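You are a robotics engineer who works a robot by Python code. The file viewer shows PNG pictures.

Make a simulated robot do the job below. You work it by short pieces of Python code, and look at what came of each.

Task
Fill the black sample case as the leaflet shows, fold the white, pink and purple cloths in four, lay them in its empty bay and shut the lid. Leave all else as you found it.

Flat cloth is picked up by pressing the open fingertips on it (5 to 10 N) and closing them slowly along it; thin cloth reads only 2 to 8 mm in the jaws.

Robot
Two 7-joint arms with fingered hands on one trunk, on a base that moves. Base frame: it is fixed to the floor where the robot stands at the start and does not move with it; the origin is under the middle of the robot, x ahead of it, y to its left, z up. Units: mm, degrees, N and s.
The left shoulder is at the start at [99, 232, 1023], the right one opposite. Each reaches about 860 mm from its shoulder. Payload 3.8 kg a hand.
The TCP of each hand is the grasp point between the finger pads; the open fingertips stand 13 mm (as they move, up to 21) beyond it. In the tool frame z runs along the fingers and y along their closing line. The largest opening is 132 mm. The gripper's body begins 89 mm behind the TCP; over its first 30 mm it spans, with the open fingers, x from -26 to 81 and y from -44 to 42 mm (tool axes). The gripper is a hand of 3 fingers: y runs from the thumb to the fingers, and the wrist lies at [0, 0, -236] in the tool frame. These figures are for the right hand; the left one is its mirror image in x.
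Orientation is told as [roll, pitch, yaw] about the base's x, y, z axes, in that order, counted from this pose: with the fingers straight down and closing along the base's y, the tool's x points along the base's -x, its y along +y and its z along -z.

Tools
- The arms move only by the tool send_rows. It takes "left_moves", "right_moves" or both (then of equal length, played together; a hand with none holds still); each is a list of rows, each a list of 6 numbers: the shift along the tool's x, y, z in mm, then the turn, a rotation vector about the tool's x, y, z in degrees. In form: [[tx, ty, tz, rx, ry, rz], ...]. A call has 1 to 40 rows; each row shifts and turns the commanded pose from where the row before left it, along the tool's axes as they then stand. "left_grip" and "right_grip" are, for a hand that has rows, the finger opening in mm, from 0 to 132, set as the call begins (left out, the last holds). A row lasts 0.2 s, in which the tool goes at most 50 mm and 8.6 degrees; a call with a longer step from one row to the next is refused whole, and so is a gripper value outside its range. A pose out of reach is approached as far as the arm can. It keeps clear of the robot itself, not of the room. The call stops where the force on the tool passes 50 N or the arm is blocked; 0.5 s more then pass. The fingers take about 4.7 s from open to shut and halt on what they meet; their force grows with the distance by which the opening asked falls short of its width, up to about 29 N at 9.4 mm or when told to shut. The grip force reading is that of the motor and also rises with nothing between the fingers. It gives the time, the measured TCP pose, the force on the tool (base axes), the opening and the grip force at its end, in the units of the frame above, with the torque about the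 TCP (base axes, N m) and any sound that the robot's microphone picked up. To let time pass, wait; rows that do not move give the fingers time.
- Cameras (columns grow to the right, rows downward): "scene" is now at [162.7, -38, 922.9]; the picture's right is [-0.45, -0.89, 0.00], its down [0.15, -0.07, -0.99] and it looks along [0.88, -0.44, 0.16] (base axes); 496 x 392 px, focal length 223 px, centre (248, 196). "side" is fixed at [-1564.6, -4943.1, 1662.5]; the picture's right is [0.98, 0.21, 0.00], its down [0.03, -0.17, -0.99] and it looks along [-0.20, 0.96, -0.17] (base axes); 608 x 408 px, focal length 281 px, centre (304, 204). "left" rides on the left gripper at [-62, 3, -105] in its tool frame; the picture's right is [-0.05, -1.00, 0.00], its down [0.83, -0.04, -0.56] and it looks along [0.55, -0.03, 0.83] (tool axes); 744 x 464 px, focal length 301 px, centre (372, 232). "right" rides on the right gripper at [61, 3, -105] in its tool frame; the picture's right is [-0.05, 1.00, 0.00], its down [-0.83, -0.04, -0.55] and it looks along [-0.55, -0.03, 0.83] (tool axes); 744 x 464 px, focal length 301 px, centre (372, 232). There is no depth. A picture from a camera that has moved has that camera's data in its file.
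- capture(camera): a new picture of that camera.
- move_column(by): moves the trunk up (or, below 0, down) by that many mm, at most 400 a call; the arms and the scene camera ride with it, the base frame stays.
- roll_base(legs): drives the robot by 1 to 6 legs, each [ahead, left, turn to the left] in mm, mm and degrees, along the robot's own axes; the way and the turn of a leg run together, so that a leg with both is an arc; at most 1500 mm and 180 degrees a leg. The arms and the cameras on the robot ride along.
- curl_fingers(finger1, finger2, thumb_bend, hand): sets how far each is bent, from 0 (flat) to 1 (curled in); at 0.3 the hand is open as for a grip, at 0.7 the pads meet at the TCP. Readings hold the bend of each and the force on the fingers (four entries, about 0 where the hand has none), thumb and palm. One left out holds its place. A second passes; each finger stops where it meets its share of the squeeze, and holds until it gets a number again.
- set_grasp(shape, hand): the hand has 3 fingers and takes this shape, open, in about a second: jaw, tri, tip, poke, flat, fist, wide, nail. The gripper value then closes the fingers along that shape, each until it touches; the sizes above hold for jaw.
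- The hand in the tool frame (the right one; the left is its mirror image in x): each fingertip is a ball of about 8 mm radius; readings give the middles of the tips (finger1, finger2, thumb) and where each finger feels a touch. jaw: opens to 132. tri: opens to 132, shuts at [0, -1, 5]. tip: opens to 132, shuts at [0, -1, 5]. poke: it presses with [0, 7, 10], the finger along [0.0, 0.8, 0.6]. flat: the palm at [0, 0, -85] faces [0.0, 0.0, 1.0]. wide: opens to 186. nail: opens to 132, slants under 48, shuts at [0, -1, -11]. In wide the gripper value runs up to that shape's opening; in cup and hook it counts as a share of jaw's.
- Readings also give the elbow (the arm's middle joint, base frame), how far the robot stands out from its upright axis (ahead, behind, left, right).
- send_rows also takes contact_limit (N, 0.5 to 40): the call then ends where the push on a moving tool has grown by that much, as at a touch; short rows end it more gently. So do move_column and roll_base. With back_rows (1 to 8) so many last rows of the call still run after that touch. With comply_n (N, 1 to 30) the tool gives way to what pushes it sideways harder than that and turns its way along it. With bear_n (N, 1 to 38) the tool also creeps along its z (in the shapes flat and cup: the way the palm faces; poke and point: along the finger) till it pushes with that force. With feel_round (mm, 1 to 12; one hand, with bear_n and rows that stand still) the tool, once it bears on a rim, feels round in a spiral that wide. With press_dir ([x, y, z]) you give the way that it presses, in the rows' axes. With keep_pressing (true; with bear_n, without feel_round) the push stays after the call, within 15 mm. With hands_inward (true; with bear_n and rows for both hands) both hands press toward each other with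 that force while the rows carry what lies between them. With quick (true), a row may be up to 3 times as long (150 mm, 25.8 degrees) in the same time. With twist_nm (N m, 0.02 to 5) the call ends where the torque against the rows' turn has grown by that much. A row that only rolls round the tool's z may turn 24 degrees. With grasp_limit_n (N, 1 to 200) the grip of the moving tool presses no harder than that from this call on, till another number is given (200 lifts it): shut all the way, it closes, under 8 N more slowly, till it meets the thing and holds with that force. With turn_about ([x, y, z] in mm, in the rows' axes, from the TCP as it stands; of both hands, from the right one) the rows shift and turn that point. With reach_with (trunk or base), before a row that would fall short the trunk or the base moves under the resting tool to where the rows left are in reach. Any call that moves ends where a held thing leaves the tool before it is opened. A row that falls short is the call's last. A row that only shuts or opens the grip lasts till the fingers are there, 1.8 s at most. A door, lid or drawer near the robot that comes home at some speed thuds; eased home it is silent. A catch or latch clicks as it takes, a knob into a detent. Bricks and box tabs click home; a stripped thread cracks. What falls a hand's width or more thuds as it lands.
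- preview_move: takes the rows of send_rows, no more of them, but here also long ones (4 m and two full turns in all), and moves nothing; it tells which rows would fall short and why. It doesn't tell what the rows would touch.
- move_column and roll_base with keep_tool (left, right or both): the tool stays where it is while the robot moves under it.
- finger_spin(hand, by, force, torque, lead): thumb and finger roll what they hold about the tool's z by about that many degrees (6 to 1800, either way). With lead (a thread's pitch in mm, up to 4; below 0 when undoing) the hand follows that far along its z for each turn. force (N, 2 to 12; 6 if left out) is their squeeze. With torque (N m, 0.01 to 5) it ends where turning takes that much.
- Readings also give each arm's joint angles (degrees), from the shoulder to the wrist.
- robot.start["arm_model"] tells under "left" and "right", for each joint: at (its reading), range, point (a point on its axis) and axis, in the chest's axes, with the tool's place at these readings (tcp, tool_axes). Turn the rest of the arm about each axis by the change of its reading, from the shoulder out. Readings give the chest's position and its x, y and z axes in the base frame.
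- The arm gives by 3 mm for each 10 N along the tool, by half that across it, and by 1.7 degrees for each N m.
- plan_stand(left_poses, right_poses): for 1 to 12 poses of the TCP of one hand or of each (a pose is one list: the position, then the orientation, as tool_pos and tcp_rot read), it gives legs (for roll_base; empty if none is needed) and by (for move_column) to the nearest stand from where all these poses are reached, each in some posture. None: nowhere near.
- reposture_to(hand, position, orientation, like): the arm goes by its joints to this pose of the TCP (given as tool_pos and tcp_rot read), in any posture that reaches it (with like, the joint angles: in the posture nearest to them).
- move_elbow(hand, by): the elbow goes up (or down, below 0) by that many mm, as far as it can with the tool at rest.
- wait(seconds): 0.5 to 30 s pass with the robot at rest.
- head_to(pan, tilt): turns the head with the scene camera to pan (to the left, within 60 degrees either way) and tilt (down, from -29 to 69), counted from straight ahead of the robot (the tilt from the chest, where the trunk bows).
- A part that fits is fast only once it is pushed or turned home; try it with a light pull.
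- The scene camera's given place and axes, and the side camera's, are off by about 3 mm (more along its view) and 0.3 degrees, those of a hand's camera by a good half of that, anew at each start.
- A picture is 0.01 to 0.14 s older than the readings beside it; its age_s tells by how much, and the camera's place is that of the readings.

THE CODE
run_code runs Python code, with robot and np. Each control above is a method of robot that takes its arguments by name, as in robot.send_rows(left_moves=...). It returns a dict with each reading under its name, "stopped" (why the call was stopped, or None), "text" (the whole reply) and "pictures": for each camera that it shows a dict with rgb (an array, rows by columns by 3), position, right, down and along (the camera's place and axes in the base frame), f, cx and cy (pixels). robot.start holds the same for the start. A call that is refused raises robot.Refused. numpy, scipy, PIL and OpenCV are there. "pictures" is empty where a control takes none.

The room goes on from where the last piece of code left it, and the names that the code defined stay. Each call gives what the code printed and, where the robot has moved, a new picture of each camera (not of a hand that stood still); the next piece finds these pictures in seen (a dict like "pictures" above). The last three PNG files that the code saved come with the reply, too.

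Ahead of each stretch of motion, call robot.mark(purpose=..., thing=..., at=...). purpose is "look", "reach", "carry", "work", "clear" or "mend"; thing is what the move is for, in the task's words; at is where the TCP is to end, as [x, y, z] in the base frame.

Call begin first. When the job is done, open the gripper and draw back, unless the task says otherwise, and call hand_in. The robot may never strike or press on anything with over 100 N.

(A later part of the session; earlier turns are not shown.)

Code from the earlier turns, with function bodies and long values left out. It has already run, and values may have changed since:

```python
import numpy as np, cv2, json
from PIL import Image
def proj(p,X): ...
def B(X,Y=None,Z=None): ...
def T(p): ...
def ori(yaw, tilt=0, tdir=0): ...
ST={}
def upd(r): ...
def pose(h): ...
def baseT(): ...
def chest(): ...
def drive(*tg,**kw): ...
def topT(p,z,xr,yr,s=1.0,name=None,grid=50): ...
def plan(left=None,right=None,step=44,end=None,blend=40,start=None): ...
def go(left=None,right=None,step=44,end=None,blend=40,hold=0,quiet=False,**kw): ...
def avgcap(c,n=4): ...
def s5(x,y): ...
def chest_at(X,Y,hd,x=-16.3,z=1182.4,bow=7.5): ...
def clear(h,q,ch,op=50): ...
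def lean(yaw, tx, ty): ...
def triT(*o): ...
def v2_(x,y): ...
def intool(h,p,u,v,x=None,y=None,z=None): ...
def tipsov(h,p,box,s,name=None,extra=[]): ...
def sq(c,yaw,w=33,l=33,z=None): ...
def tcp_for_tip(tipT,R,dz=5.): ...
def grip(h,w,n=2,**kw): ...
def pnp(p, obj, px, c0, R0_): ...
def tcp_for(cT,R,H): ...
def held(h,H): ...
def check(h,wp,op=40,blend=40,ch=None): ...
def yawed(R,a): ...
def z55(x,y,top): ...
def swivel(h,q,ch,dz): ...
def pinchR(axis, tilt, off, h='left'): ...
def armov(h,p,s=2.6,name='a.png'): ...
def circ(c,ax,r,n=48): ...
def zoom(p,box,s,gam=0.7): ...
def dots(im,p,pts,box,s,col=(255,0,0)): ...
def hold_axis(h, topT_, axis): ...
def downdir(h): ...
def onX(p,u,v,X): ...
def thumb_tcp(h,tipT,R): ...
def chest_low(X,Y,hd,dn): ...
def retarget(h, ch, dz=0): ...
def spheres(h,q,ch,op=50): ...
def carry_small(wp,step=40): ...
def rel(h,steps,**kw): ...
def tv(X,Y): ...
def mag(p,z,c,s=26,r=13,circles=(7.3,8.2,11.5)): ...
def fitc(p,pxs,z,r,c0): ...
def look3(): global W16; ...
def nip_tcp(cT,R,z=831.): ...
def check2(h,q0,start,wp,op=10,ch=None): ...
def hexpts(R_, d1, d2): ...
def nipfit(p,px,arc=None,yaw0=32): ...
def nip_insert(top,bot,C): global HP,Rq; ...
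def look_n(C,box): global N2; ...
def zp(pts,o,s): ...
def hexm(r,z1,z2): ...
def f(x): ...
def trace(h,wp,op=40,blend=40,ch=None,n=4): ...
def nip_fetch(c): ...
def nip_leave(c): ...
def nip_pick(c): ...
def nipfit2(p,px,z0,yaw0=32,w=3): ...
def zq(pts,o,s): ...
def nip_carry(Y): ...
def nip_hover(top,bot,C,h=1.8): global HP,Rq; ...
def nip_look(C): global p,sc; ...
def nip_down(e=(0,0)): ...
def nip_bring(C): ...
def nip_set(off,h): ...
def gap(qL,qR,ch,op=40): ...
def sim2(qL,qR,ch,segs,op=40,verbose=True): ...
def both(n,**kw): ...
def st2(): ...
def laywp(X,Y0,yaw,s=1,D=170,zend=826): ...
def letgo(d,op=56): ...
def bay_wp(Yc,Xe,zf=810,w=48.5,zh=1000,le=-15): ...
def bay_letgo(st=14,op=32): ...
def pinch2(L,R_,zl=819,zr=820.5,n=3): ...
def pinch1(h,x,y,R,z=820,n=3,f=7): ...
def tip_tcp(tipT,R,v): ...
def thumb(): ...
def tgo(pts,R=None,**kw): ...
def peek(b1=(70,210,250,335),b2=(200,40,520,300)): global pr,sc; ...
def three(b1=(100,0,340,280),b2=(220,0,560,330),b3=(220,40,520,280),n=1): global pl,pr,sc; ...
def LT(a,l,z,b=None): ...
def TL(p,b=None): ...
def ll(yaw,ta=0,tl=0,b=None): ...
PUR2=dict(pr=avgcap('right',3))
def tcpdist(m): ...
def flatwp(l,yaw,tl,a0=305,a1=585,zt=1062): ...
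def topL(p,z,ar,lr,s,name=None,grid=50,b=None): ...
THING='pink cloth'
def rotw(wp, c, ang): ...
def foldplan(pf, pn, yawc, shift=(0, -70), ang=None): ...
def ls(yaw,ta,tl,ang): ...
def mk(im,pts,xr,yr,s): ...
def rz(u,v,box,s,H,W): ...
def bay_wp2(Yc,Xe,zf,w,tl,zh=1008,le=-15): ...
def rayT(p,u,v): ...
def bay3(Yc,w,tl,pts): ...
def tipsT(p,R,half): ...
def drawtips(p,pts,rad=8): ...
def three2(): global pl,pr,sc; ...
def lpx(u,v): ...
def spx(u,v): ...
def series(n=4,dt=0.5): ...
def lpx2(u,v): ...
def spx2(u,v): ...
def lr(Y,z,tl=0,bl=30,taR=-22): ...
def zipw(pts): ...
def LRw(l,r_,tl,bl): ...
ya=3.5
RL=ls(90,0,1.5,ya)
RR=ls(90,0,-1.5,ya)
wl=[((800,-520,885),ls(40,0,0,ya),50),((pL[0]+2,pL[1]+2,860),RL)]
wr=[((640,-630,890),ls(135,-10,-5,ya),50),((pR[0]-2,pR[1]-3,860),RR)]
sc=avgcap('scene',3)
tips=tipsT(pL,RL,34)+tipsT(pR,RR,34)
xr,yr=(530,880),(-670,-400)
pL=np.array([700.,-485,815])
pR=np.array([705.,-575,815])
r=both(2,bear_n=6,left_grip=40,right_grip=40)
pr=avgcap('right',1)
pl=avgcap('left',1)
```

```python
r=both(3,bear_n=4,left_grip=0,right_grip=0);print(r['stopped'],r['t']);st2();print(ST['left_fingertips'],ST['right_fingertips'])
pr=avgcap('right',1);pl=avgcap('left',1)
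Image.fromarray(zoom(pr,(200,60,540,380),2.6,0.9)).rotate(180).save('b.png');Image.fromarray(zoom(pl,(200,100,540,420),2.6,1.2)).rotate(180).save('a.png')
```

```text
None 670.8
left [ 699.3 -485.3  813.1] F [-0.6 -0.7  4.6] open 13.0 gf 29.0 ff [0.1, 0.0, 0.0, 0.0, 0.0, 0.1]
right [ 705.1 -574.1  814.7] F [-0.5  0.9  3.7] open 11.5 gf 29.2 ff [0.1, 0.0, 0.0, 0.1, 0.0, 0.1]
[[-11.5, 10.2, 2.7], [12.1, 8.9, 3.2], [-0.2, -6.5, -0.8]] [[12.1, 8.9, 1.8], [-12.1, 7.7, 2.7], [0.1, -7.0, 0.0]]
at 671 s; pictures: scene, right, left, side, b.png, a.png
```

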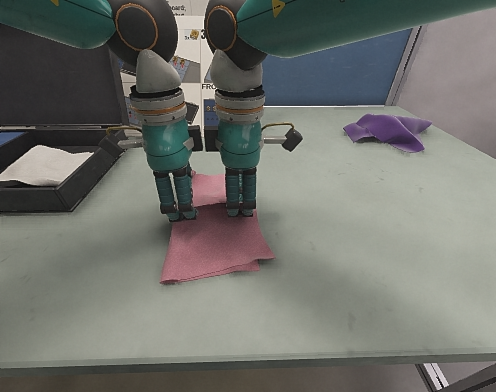

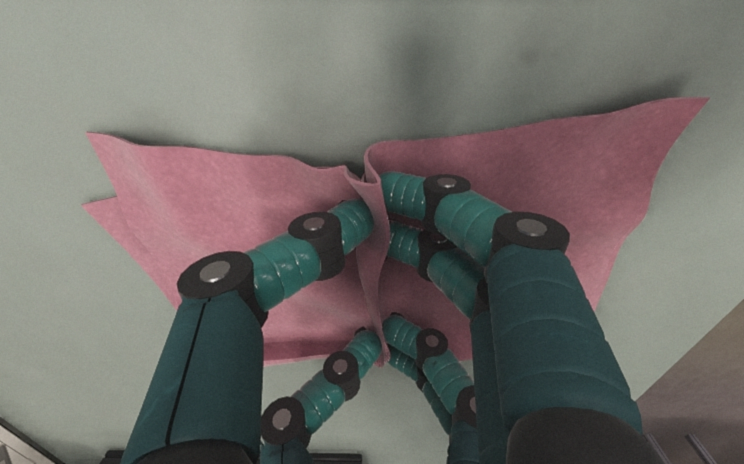

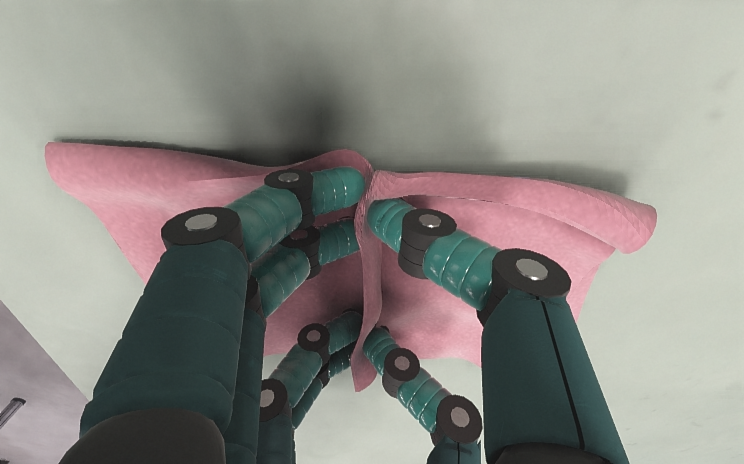

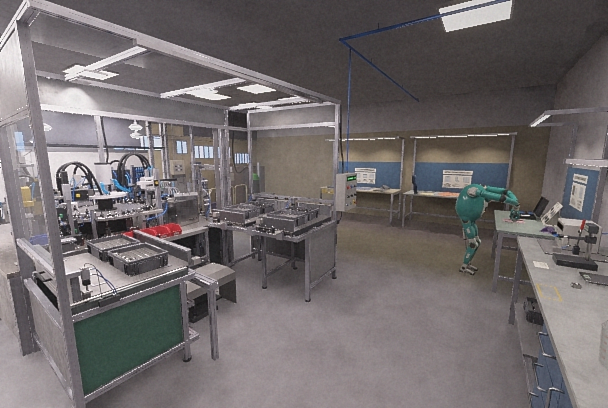

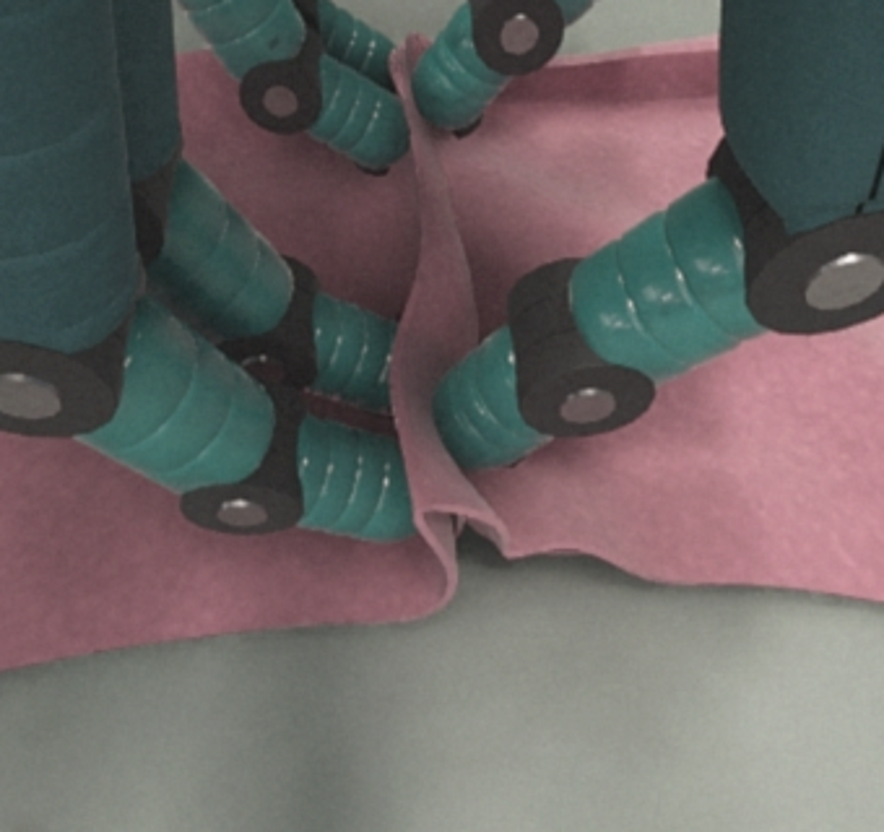

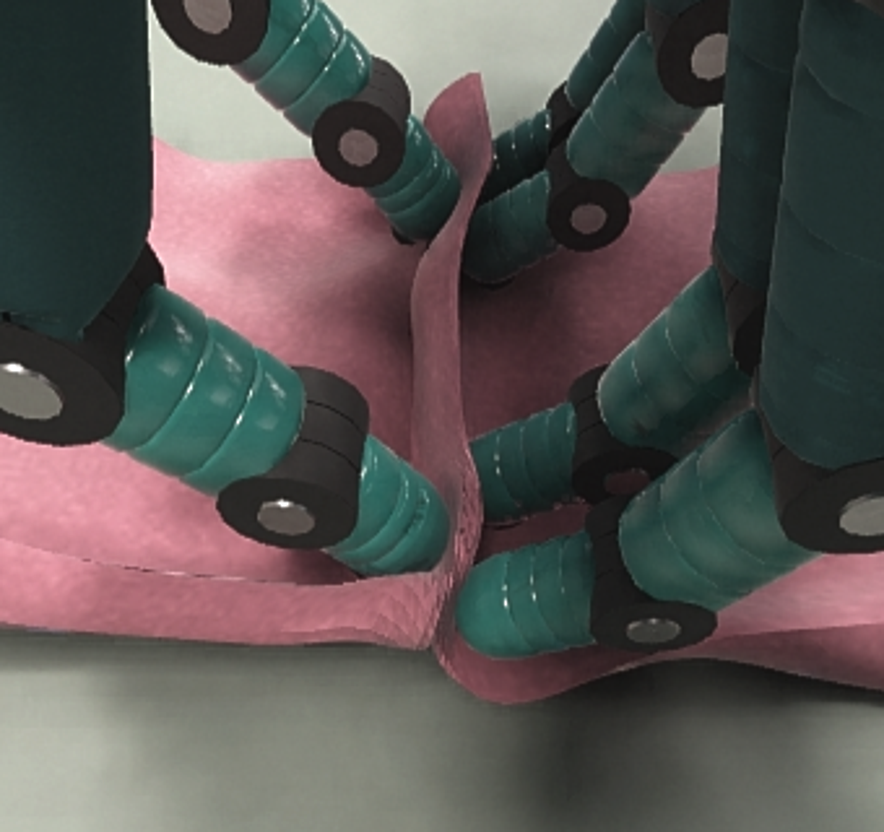

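```python
p0L=T(pose('left')[0]);p0R=T(pose('right')[0]);w2=np.linalg.norm(p0L-p0R)/2-0.5;print(w2)
wl=[(p0L+(0,0,14),RL,8),(p0L+(0,0,80),RL,40),(LT(440,47+w2,1018),ll(90,0,1.5))]
wr=[(p0R+(0,0,12),RR,8),(p0R+(0,0,78),RR,40),(LT(440,47-w2,1018),ll(90,0,-1.5))]
sim2(ST['left_joint angles'],ST['right_joint angles'],chest(),[(wl,wr)],10);print(tcpdist(plan(wl,wr,20)))
robot.mark(purpose="work",thing=THING,at=list(B(wl[-1][0])))
r=go(left=wl,right=wr,step=20,quiet=True);print(r['stopped']);st2();print(ST['left_fingertips'],ST['right_fingertips'])
sc=avgcap('scene',1);pl=avgcap('left',1);pr=avgcap('right',1)
Image.fromarray(zoom(sc,(140,20,380,240),3.6,0.8)).save('c.png')
Image.fromarray(zoom(pr,(220,40,520,380),2.6,0.9)).rotate(180).save('b.png');Image.fromarray(zoom(pl,(220,60,520,400),2.6,1.2)).rotate(180).save('a.png')
```

```text
44.00690957592992
gap (26, 'palm', 'palm')
   l err 0 mg 29 (24, 'table', 'fing') q [ 99  50 -78 100 -79  86  70] elb [ 601 -251 1265]
   r err 0 mg 26 (26, 'table', 'fing') q [ 99  35 -74  90 -82  89  76] elb [ 515 -898 1246]
[89, 89, 89, 89, 89, 89, 89, 89, 88, 88, 88, 88, 88]
None
left [ 680.3 -545.6 1016. ] F [-0.1 -1.2 -0.7] open 12.7 gf 28.8 ff [0.1, 0.0, 0.0, 0.0, 0.1, 0.0]
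right [ 665.  -632.9 1015.6] F [ 0.7  0.6 -1.3] open 10.2 gf 28.7 ff [0.0, 0.0, 0.0, 0.1, 0.2, 0.1]
[[-11.5, 10.2, 2.7], [12.1, 8.9, 3.2], [-0.2, -6.5, -0.8]] [[12.0, 9.1, 3.2], [-12.1, 7.7, 2.7], [0.1, -7.1, 0.6]]
at 674 s; pictures: scene, right, left, side, c.png, b.png, a.png
```

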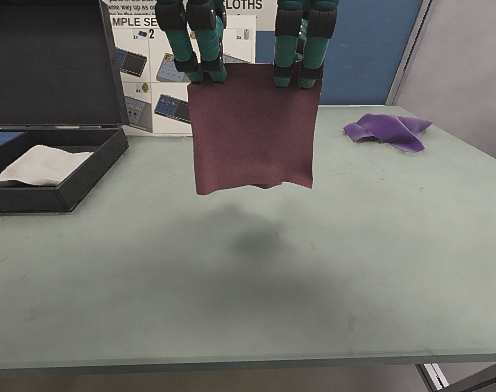

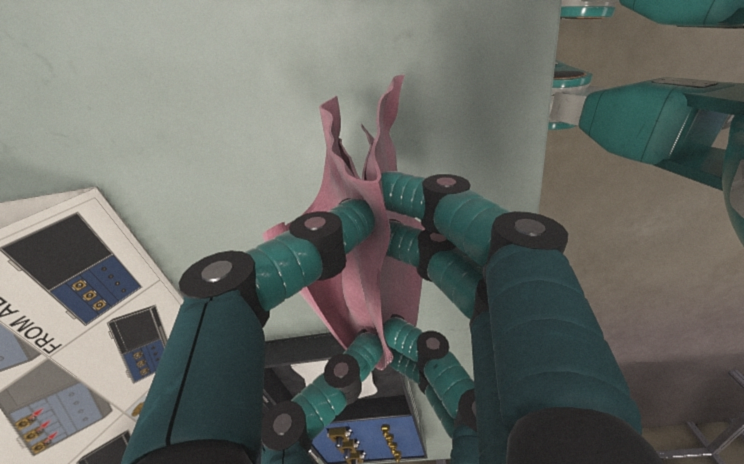

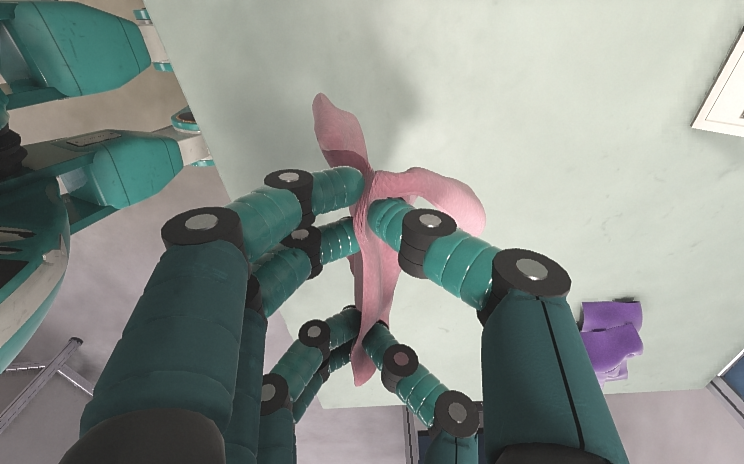

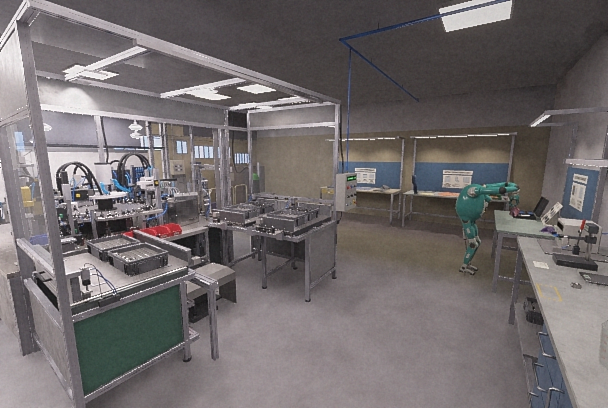

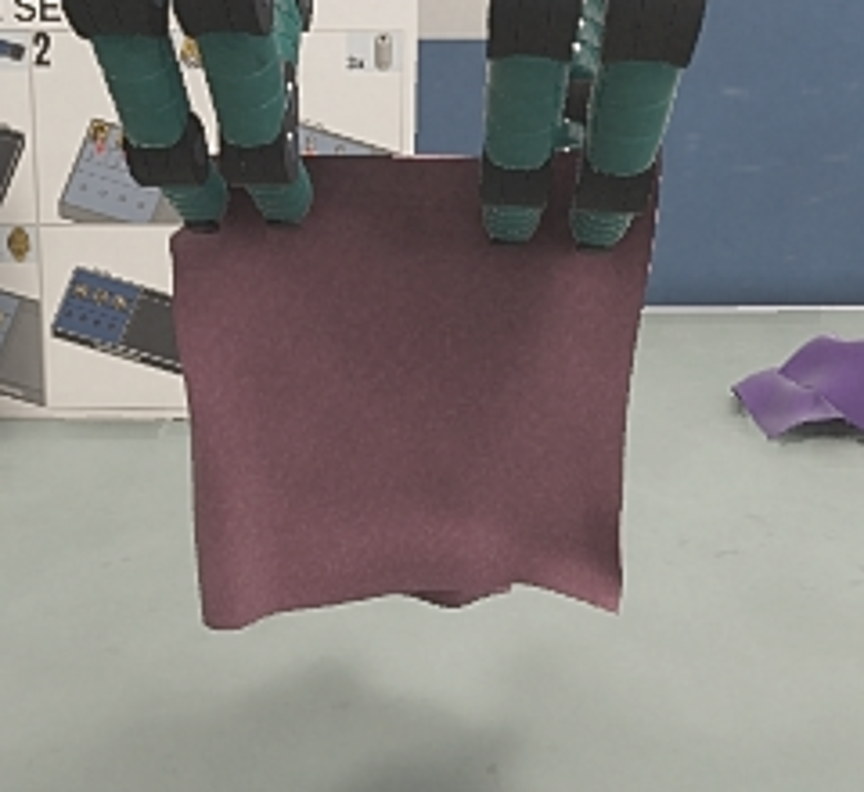

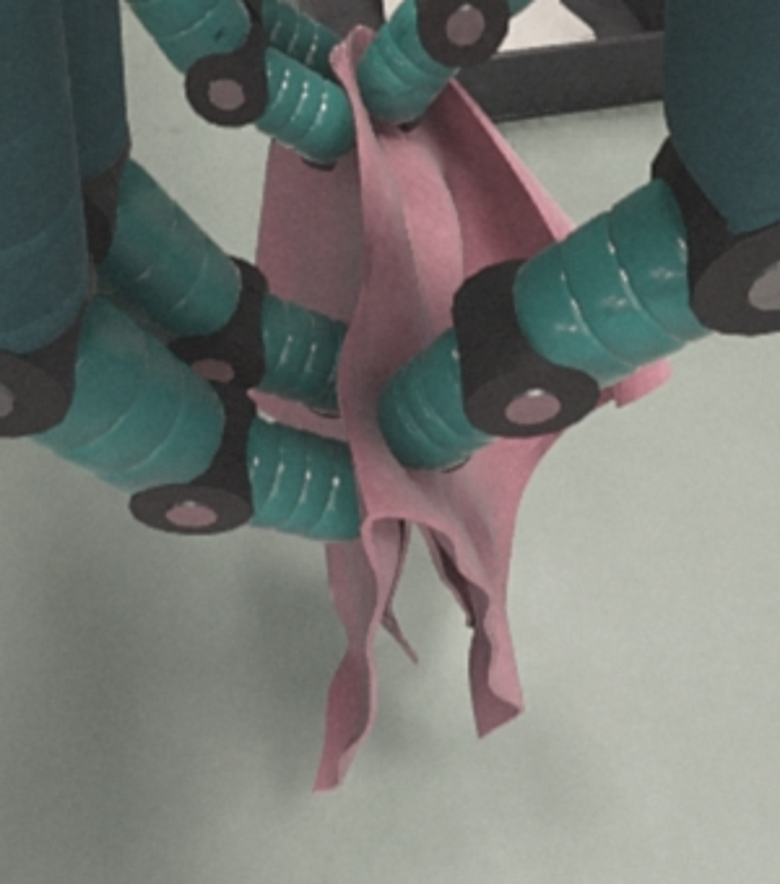

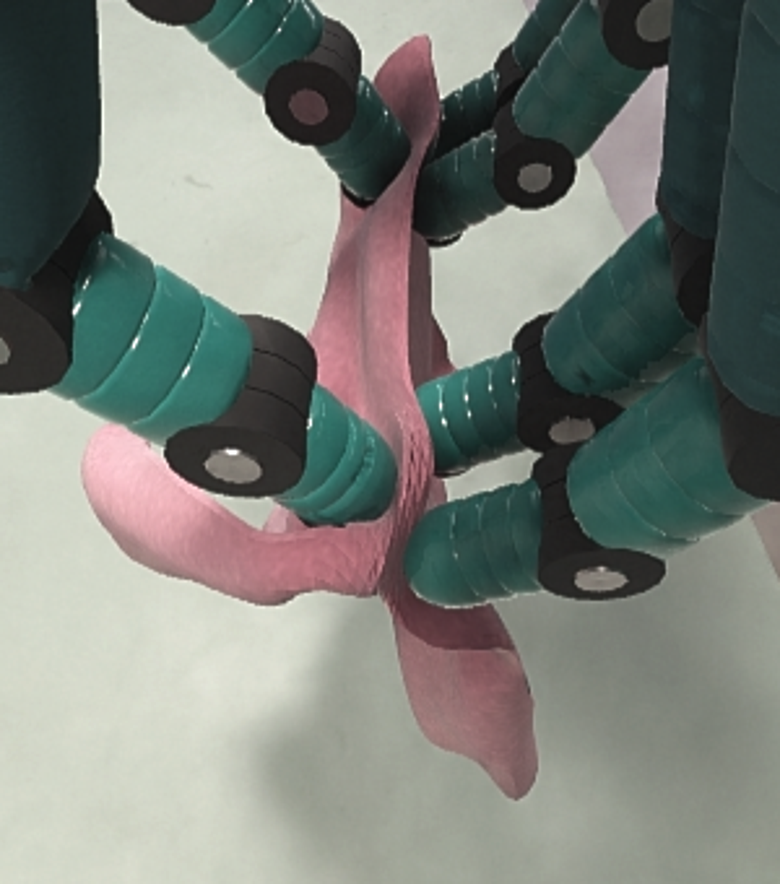

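```python
robot.mark(purpose="carry",thing=THING,at=list(B(np.array([775.,-115,848]))))
r=drive((234,-205,0));st2()
Yc=-160
A=bay3(Yc,w2,1.8,[(770,1025,-9,40),(850,1015,-19,40),(905,975,-28,14)])
Bw=bay3(Yc,w2,1.8,[(893,946,-28,14),(850,908,-25,30),(812,874,-20,30),(775,848,-15,10)])
sim2(ST['left_joint angles'],ST['right_joint angles'],chest(),[A,Bw],10)
r=go(left=A[0],right=A[1],step=26,quiet=True);print(r['stopped']);st2()
sc=avgcap('scene',2);pl=avgcap('left',1);pr=avgcap('right',1)
Image.fromarray(zoom(sc,(150,20,350,230),4,0.7)).save('c.png')
```

```text
stopped None base [ 235.  -204.7    0.1] stands out [500.0, 280.0, 430.0, 350.0]
left [ 675.  -115.1 1016.1] F [-0.2 -1.1 -0.5] open 12.7 gf 28.8 ff [0.0, 0.0, 0.0, 0.1, 0.0, 0.1]
right [ 674.2 -203.8 1015.8] F [ 0.3  0.4 -1.2] open 10.2 gf 29.2 ff [0.0, 0.0, 0.1, 0.0, 0.0, 0.0]
gap (26, 'palm', 'palm')
   l err 0 mg 30 (76, 'lid', 'fing') q [  95   35  -83   65 -104   64   55] elb [ 575   91 1218]
   r err 0 mg 27 (76, 'lid', 'fing') q [  97   21  -81   51 -105   66   56] elb [ 580 -418 1208]
gap (26, 'palm', 'palm')
   l err 0 mg 51 (19, 'front', 'fing') q [  85   40  -88   86 -106   64   70] elb [ 564  132 1171]
   r err 0 mg 44 (19, 'front', 'fing') q [  87   26  -86   76 -107   68   72] elb [ 577 -465 1156]
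None
left [ 904.8 -114.9  984.4] F [-0.  -0.4 -0.1] open 10.8 gf 29.0 ff [0.1, 0.0, 0.0, 0.1, 0.1, 0.1]
right [ 905.3 -202.6  985.4] F [-0.  -0.2 -1.6] open 10.2 gf 29.6 ff [0.1, 0.0, 0.0, 0.0, 0.0, 0.0]
at 682 s; pictures: scene, right, left, side, c.png
```

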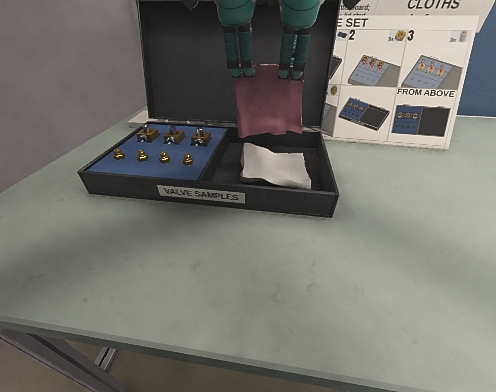

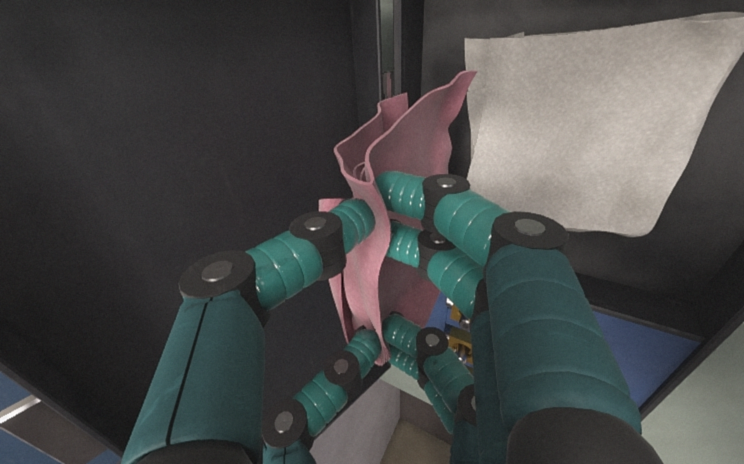

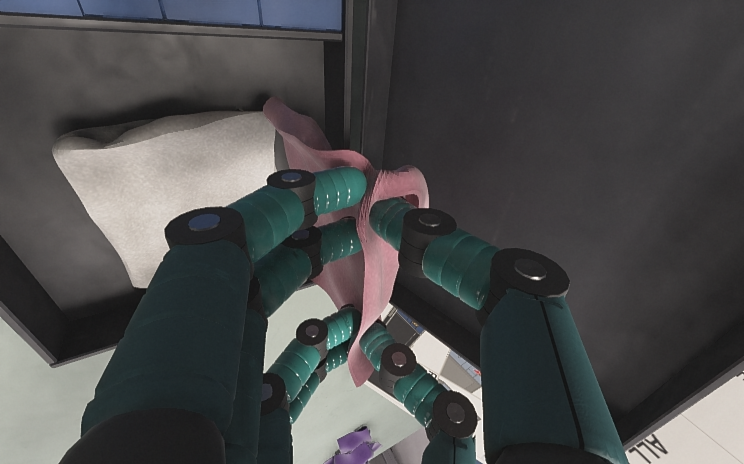

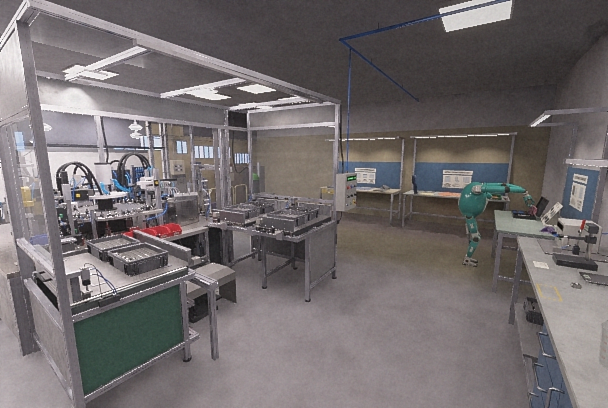

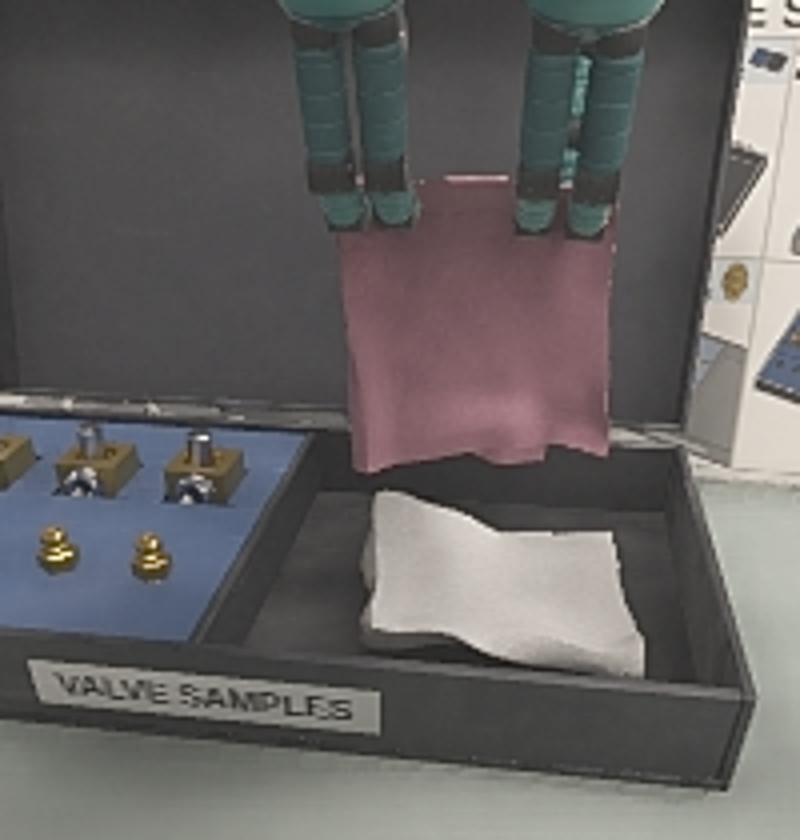

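```python
Bw=bay3(Yc,w2,1.8,[(888,955,-28,14),(848,912,-25,30),(810,875,-20,30),(773,848,-15,10)])
r=go(left=Bw[0],right=Bw[1],step=18,quiet=True);print(r['stopped']);st2()
sc=avgcap('scene',2);pl=avgcap('left',1);pr=avgcap('right',1)
Image.fromarray(zoom(sc,(190,60,360,230),5,0.7)).save('c.png')
```

```text
None
left [ 771.1 -117.6  847.8] F [-0.2 -0.1  0. ] open 10.8 gf 29.1 ff [0.0, 0.0, 0.0, 0.1, 0.1, 0.0]
right [ 774.  -204.9  846.1] F [ 0.3 -0.5 -1.2] open 10.2 gf 29.0 ff [0.0, 0.0, 0.0, 0.1, 0.0, 0.0]
at 686 s; pictures: scene, right, left, side, c.png
```

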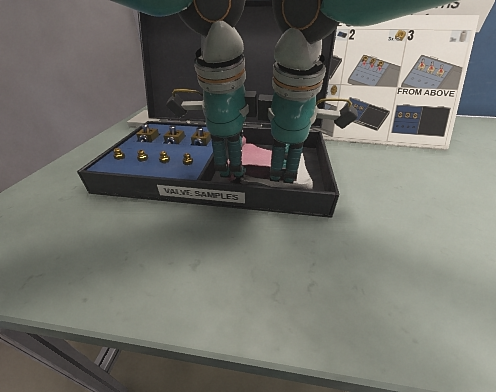

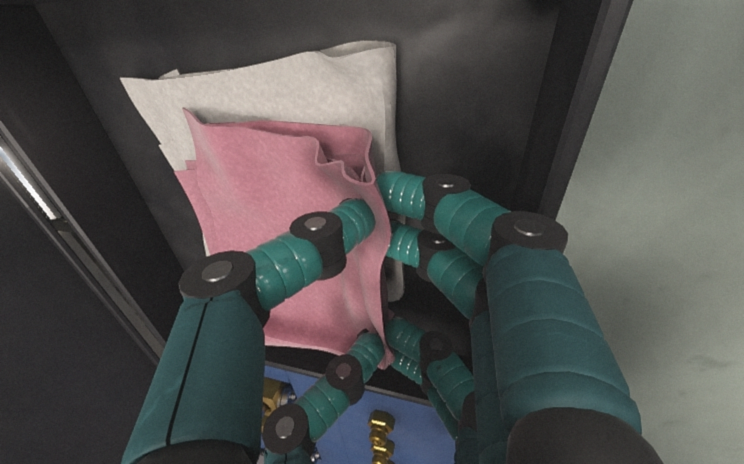

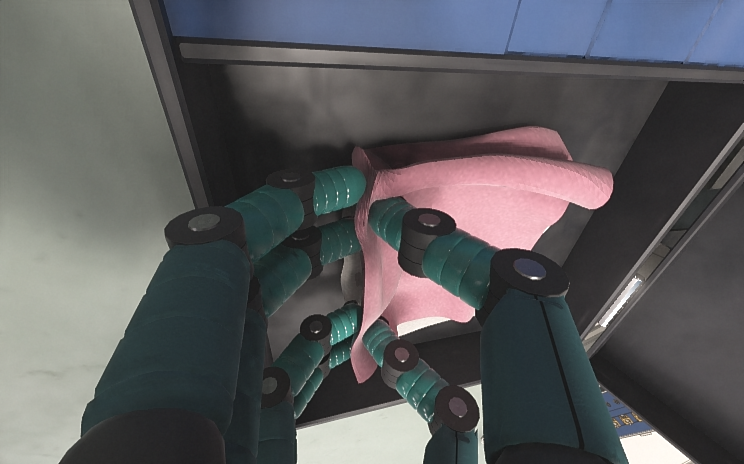

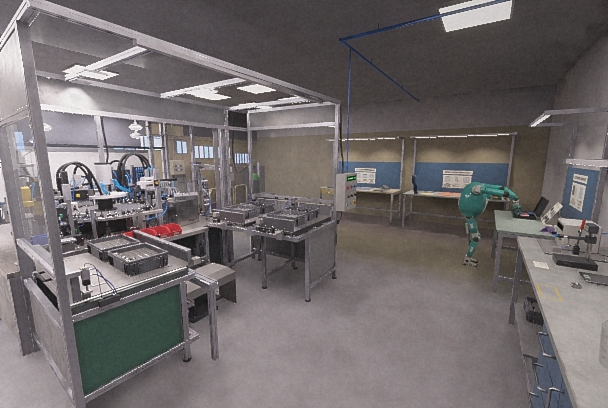

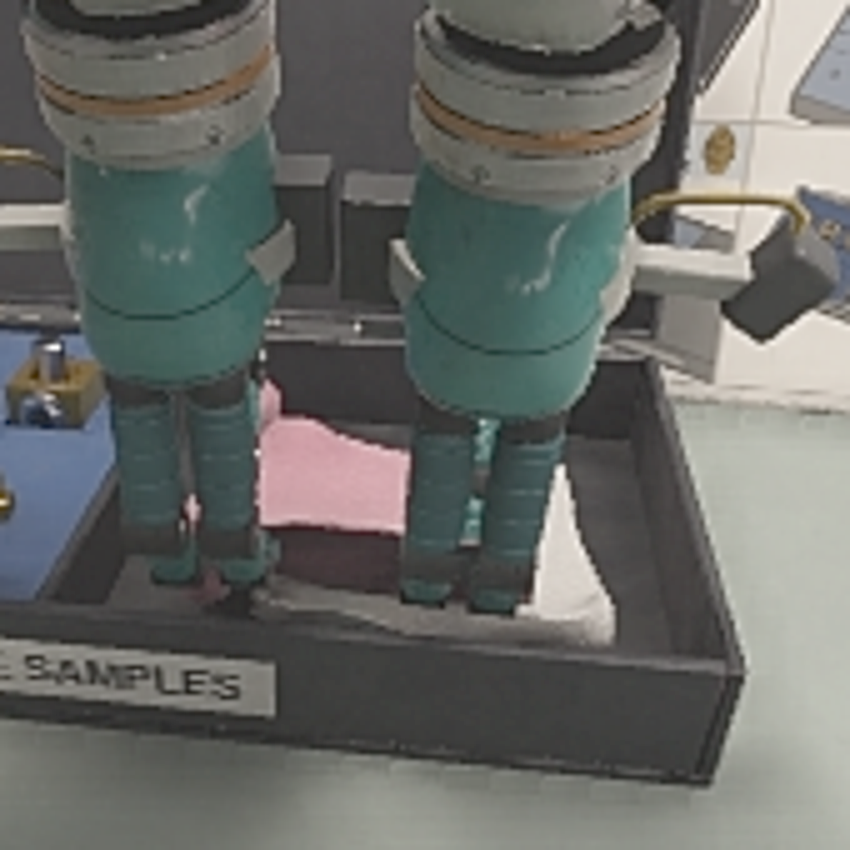

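```python
r=bay_letgo(st=12,op=34)
if r:
    print(r['stopped']);st2()
    pL_=T(pose('left')[0]);pR_=T(pose('right')[0])
    wl=[(pL_+(-3,0,45),lean(90,-14,2),25),((700,-95,960),lean(90,-8,4))];wr=[(pR_+(-3,0,45),lean(90,-14,-2),25),((700,-235,960),lean(90,-8,-4))]
    r=go(left=wl,right=wr,step=30,quiet=True);print(r['stopped']);st2()
    sc=avgcap('scene',3);pl=avgcap('left',2);pr=avgcap('right',2)
    Image.fromarray(zoom(sc,(190,90,360,230),5,0.7)).save('c.png')
    topT(pl,840,(690,980),(-310,-30),2.8,'a.png');topT(pr,840,(690,980),(-310,-30),2.8,'b.png')
```

```text
check: least (2, 'front', 'fing') at [ 763. -118.  856.] end (11, 'front', 'fing') margin 48 err 0.2 q [  87.   42.  -87.   92. -106.   67.   73.]
check: least (2, 'front', 'fing') at [ 766. -205.  854.] end (10, 'front', 'fing') margin 45 err 0.3 q [  88.   28.  -85.   81. -107.   70.   76.]
None
left [ 758.9 -117.4  867.9] F [0.1 0.4 0. ] open 34.1 gf 0.1 ff [0.0, 0.1, 0.1, 0.0, 0.0, 0.0]
right [ 761.3 -205.1  865.1] F [ 0.6 -1.  -1.6] open 33.8 gf 0.1 ff [0.1, 0.1, 0.1, 0.0, 0.0, 0.0]
None
left [701.5 -94.8 960.5] F [-0.   0.1 -0.2] open 34.1 gf 0.1 ff [0.0, 0.0, 0.0, 0.0, 0.1, 0.1]
right [ 702.1 -235.   960.5] F [ 0.5 -0.9 -1.6] open 33.8 gf 0.1 ff [0.1, 0.0, 0.1, 0.1, 0.0, 0.0]
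at 691 s; pictures: scene, right, left, side, c.png, a.png, b.png
```

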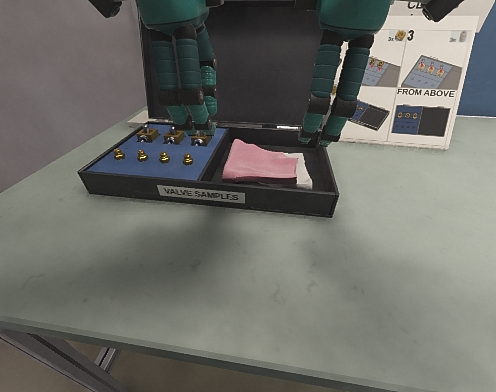

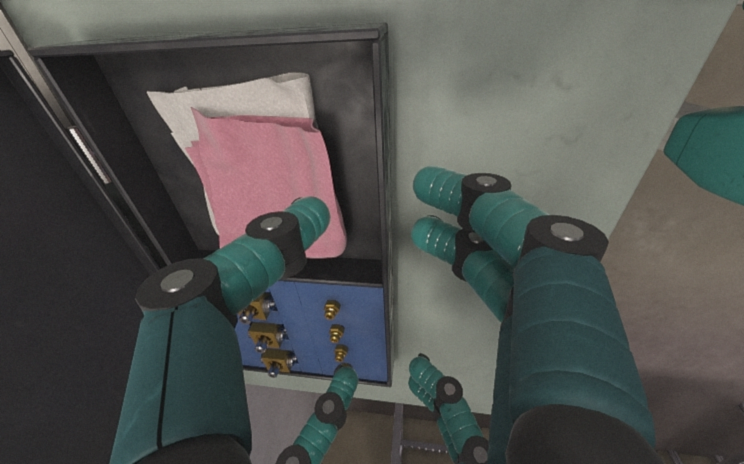

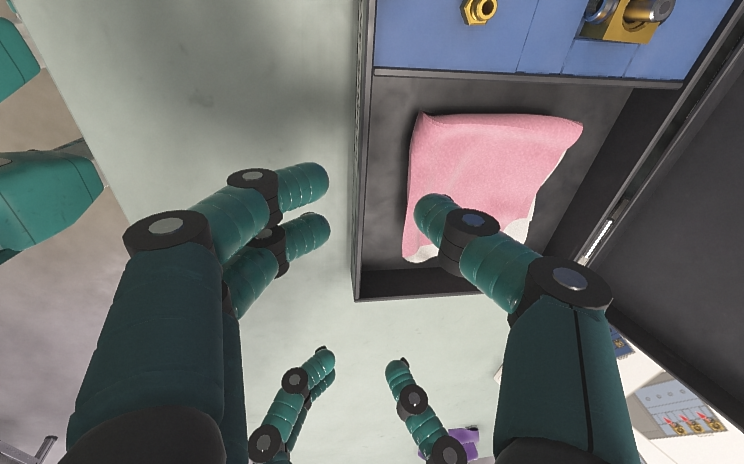

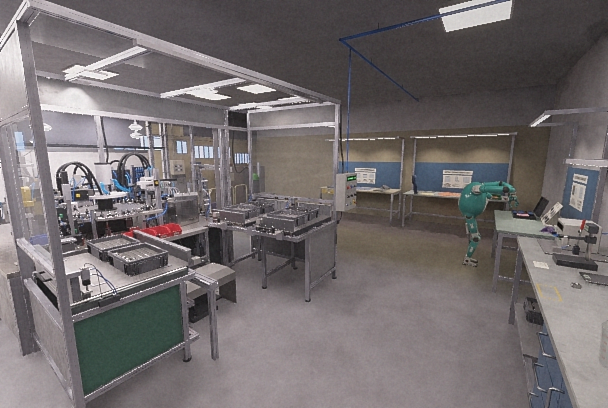

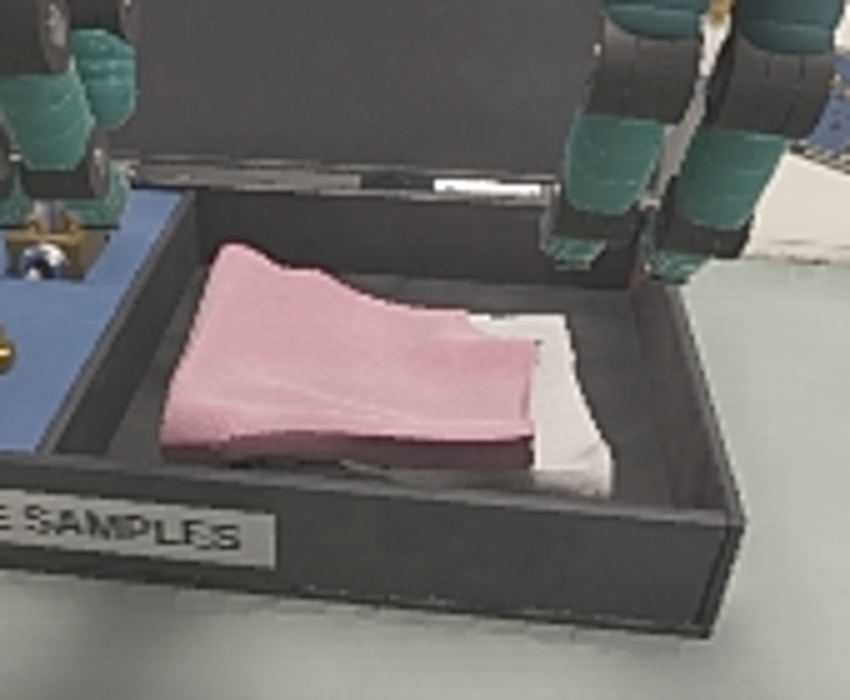

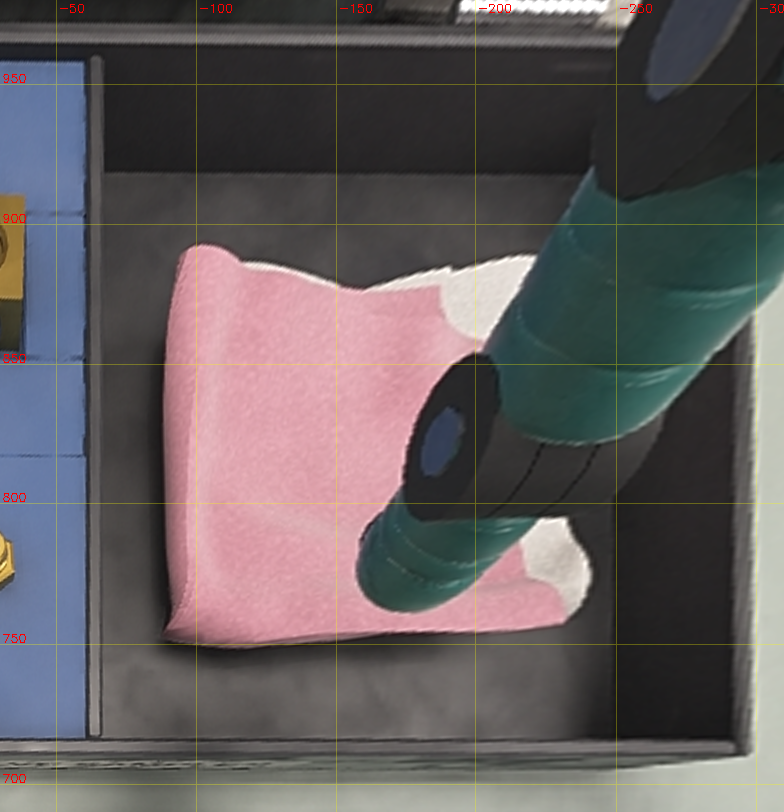

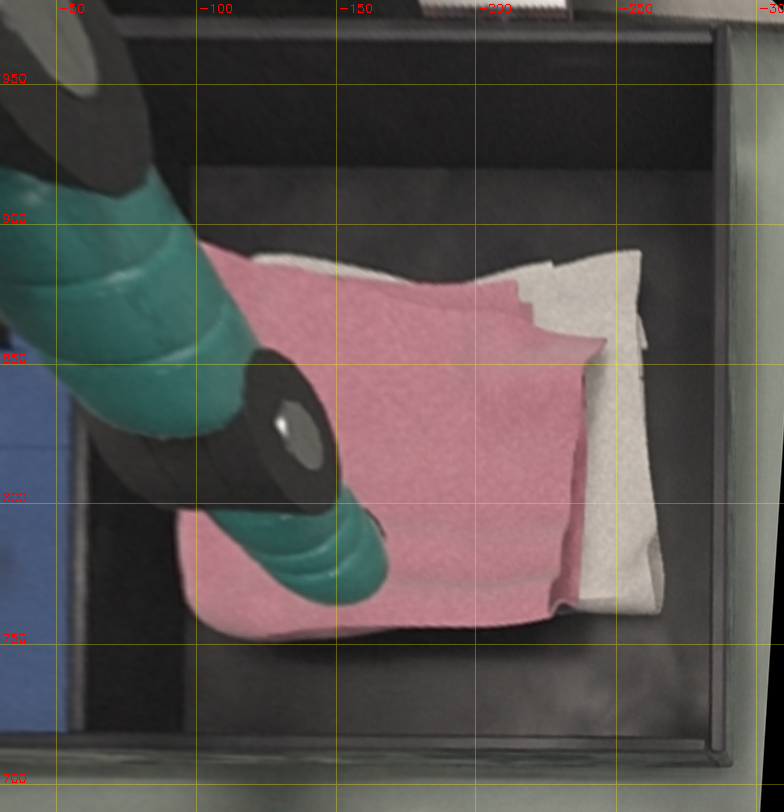

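```python
print('pink far left',triT((sc,190+232/5,90+243/5),(pl,583,127)))
print('pink near left',triT((sc,190+163/5,90+440/5),(pl,420,113)))
print('pink near right',triT((sc,190+533/5,90+437/5),(pr,318,130)))
print('pink far right',triT((sc,190+540/5,90+340/5),(pr,192,108)))
THING='purple cloth'
for b in[(215,-765,22),(222,-760,18)]:
    sim2(ST['left_joint angles'],ST['right_joint angles'],chest_at(*b),[(None,[((880,-950,900),ori(130),40),((912,-975,815),ori(140))])],30)
```

```text
pink far left (array([884.8, -97.9, 852.4]), [5.4, 5.4])
pink near left (array([757.6, -95.2, 833. ]), [4.4, 4.4])
pink near right (array([ 758.5, -230.1,  848.5]), [0.4, 0.4])
pink far right (array([ 871.3, -240.5,  825.3]), [1.8, 1.8])
gap (115, 'palm', 'palm')
   l err 0 mg 39 (131, 'table', 'fing') q [ 93  54 -81 105 -91  75  72] elb [ 354 -286 1228]
   r err 0 mg 37 (2, 'table', 'fing') q [ 73  55 -78  41 -82  73 -28] elb [  637 -1055  1137]
gap (114, 'palm', 'palm')
   l err 0 mg 39 (131, 'table', 'fing') q [ 93  54 -81 105 -91  75  72] elb [ 394 -292 1228]
   r err 0 mg 33 (2, 'table', 'fing') q [ 75  48 -78  35 -83  74 -31] elb [  631 -1041  1131]
at 691 s; pictures: none, as the robot has not moved
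```

```python
robot.mark(purpose="reach",thing=THING,at=list(B(np.array([912.,-975,815]))))
r=drive((215,-765,22));BP=baseT()
r=upd(robot.head_to(pan=-34,tilt=30));st2()
sc=avgcap('scene',4)
u,v=proj(sc,B(np.array([980,-1000,815.])));print(u,v)
Image.fromarray(zoom(sc,(int(u)-70,int(v)-45,int(u)+70,int(v)+45),7,0.8)).save('a.png')
topT(PUR2['pr'],803,(850,1150),(-1170,-830),2.6,'b.png')
```

```text
stopped None base [ 213.8 -762.9   21.8] stands out [530.0, 280.0, 460.0, 390.0]
left [ 607.5 -489.9  960.2] F [-0.6  0.1 -0.5] open 34.1 gf 0.0 ff [0.0, 0.1, 0.0, 0.1, 0.1, 0.1]
right [ 659.7 -619.3  960.5] F [ 0.7 -1.  -1.5] open 33.8 gf 0.0 ff [0.1, 0.0, 0.1, 0.1, 0.0, 0.1]
291.451902937334 166.41188453238976
at 698 s; pictures: scene, right, left, side, a.png, b.png
```

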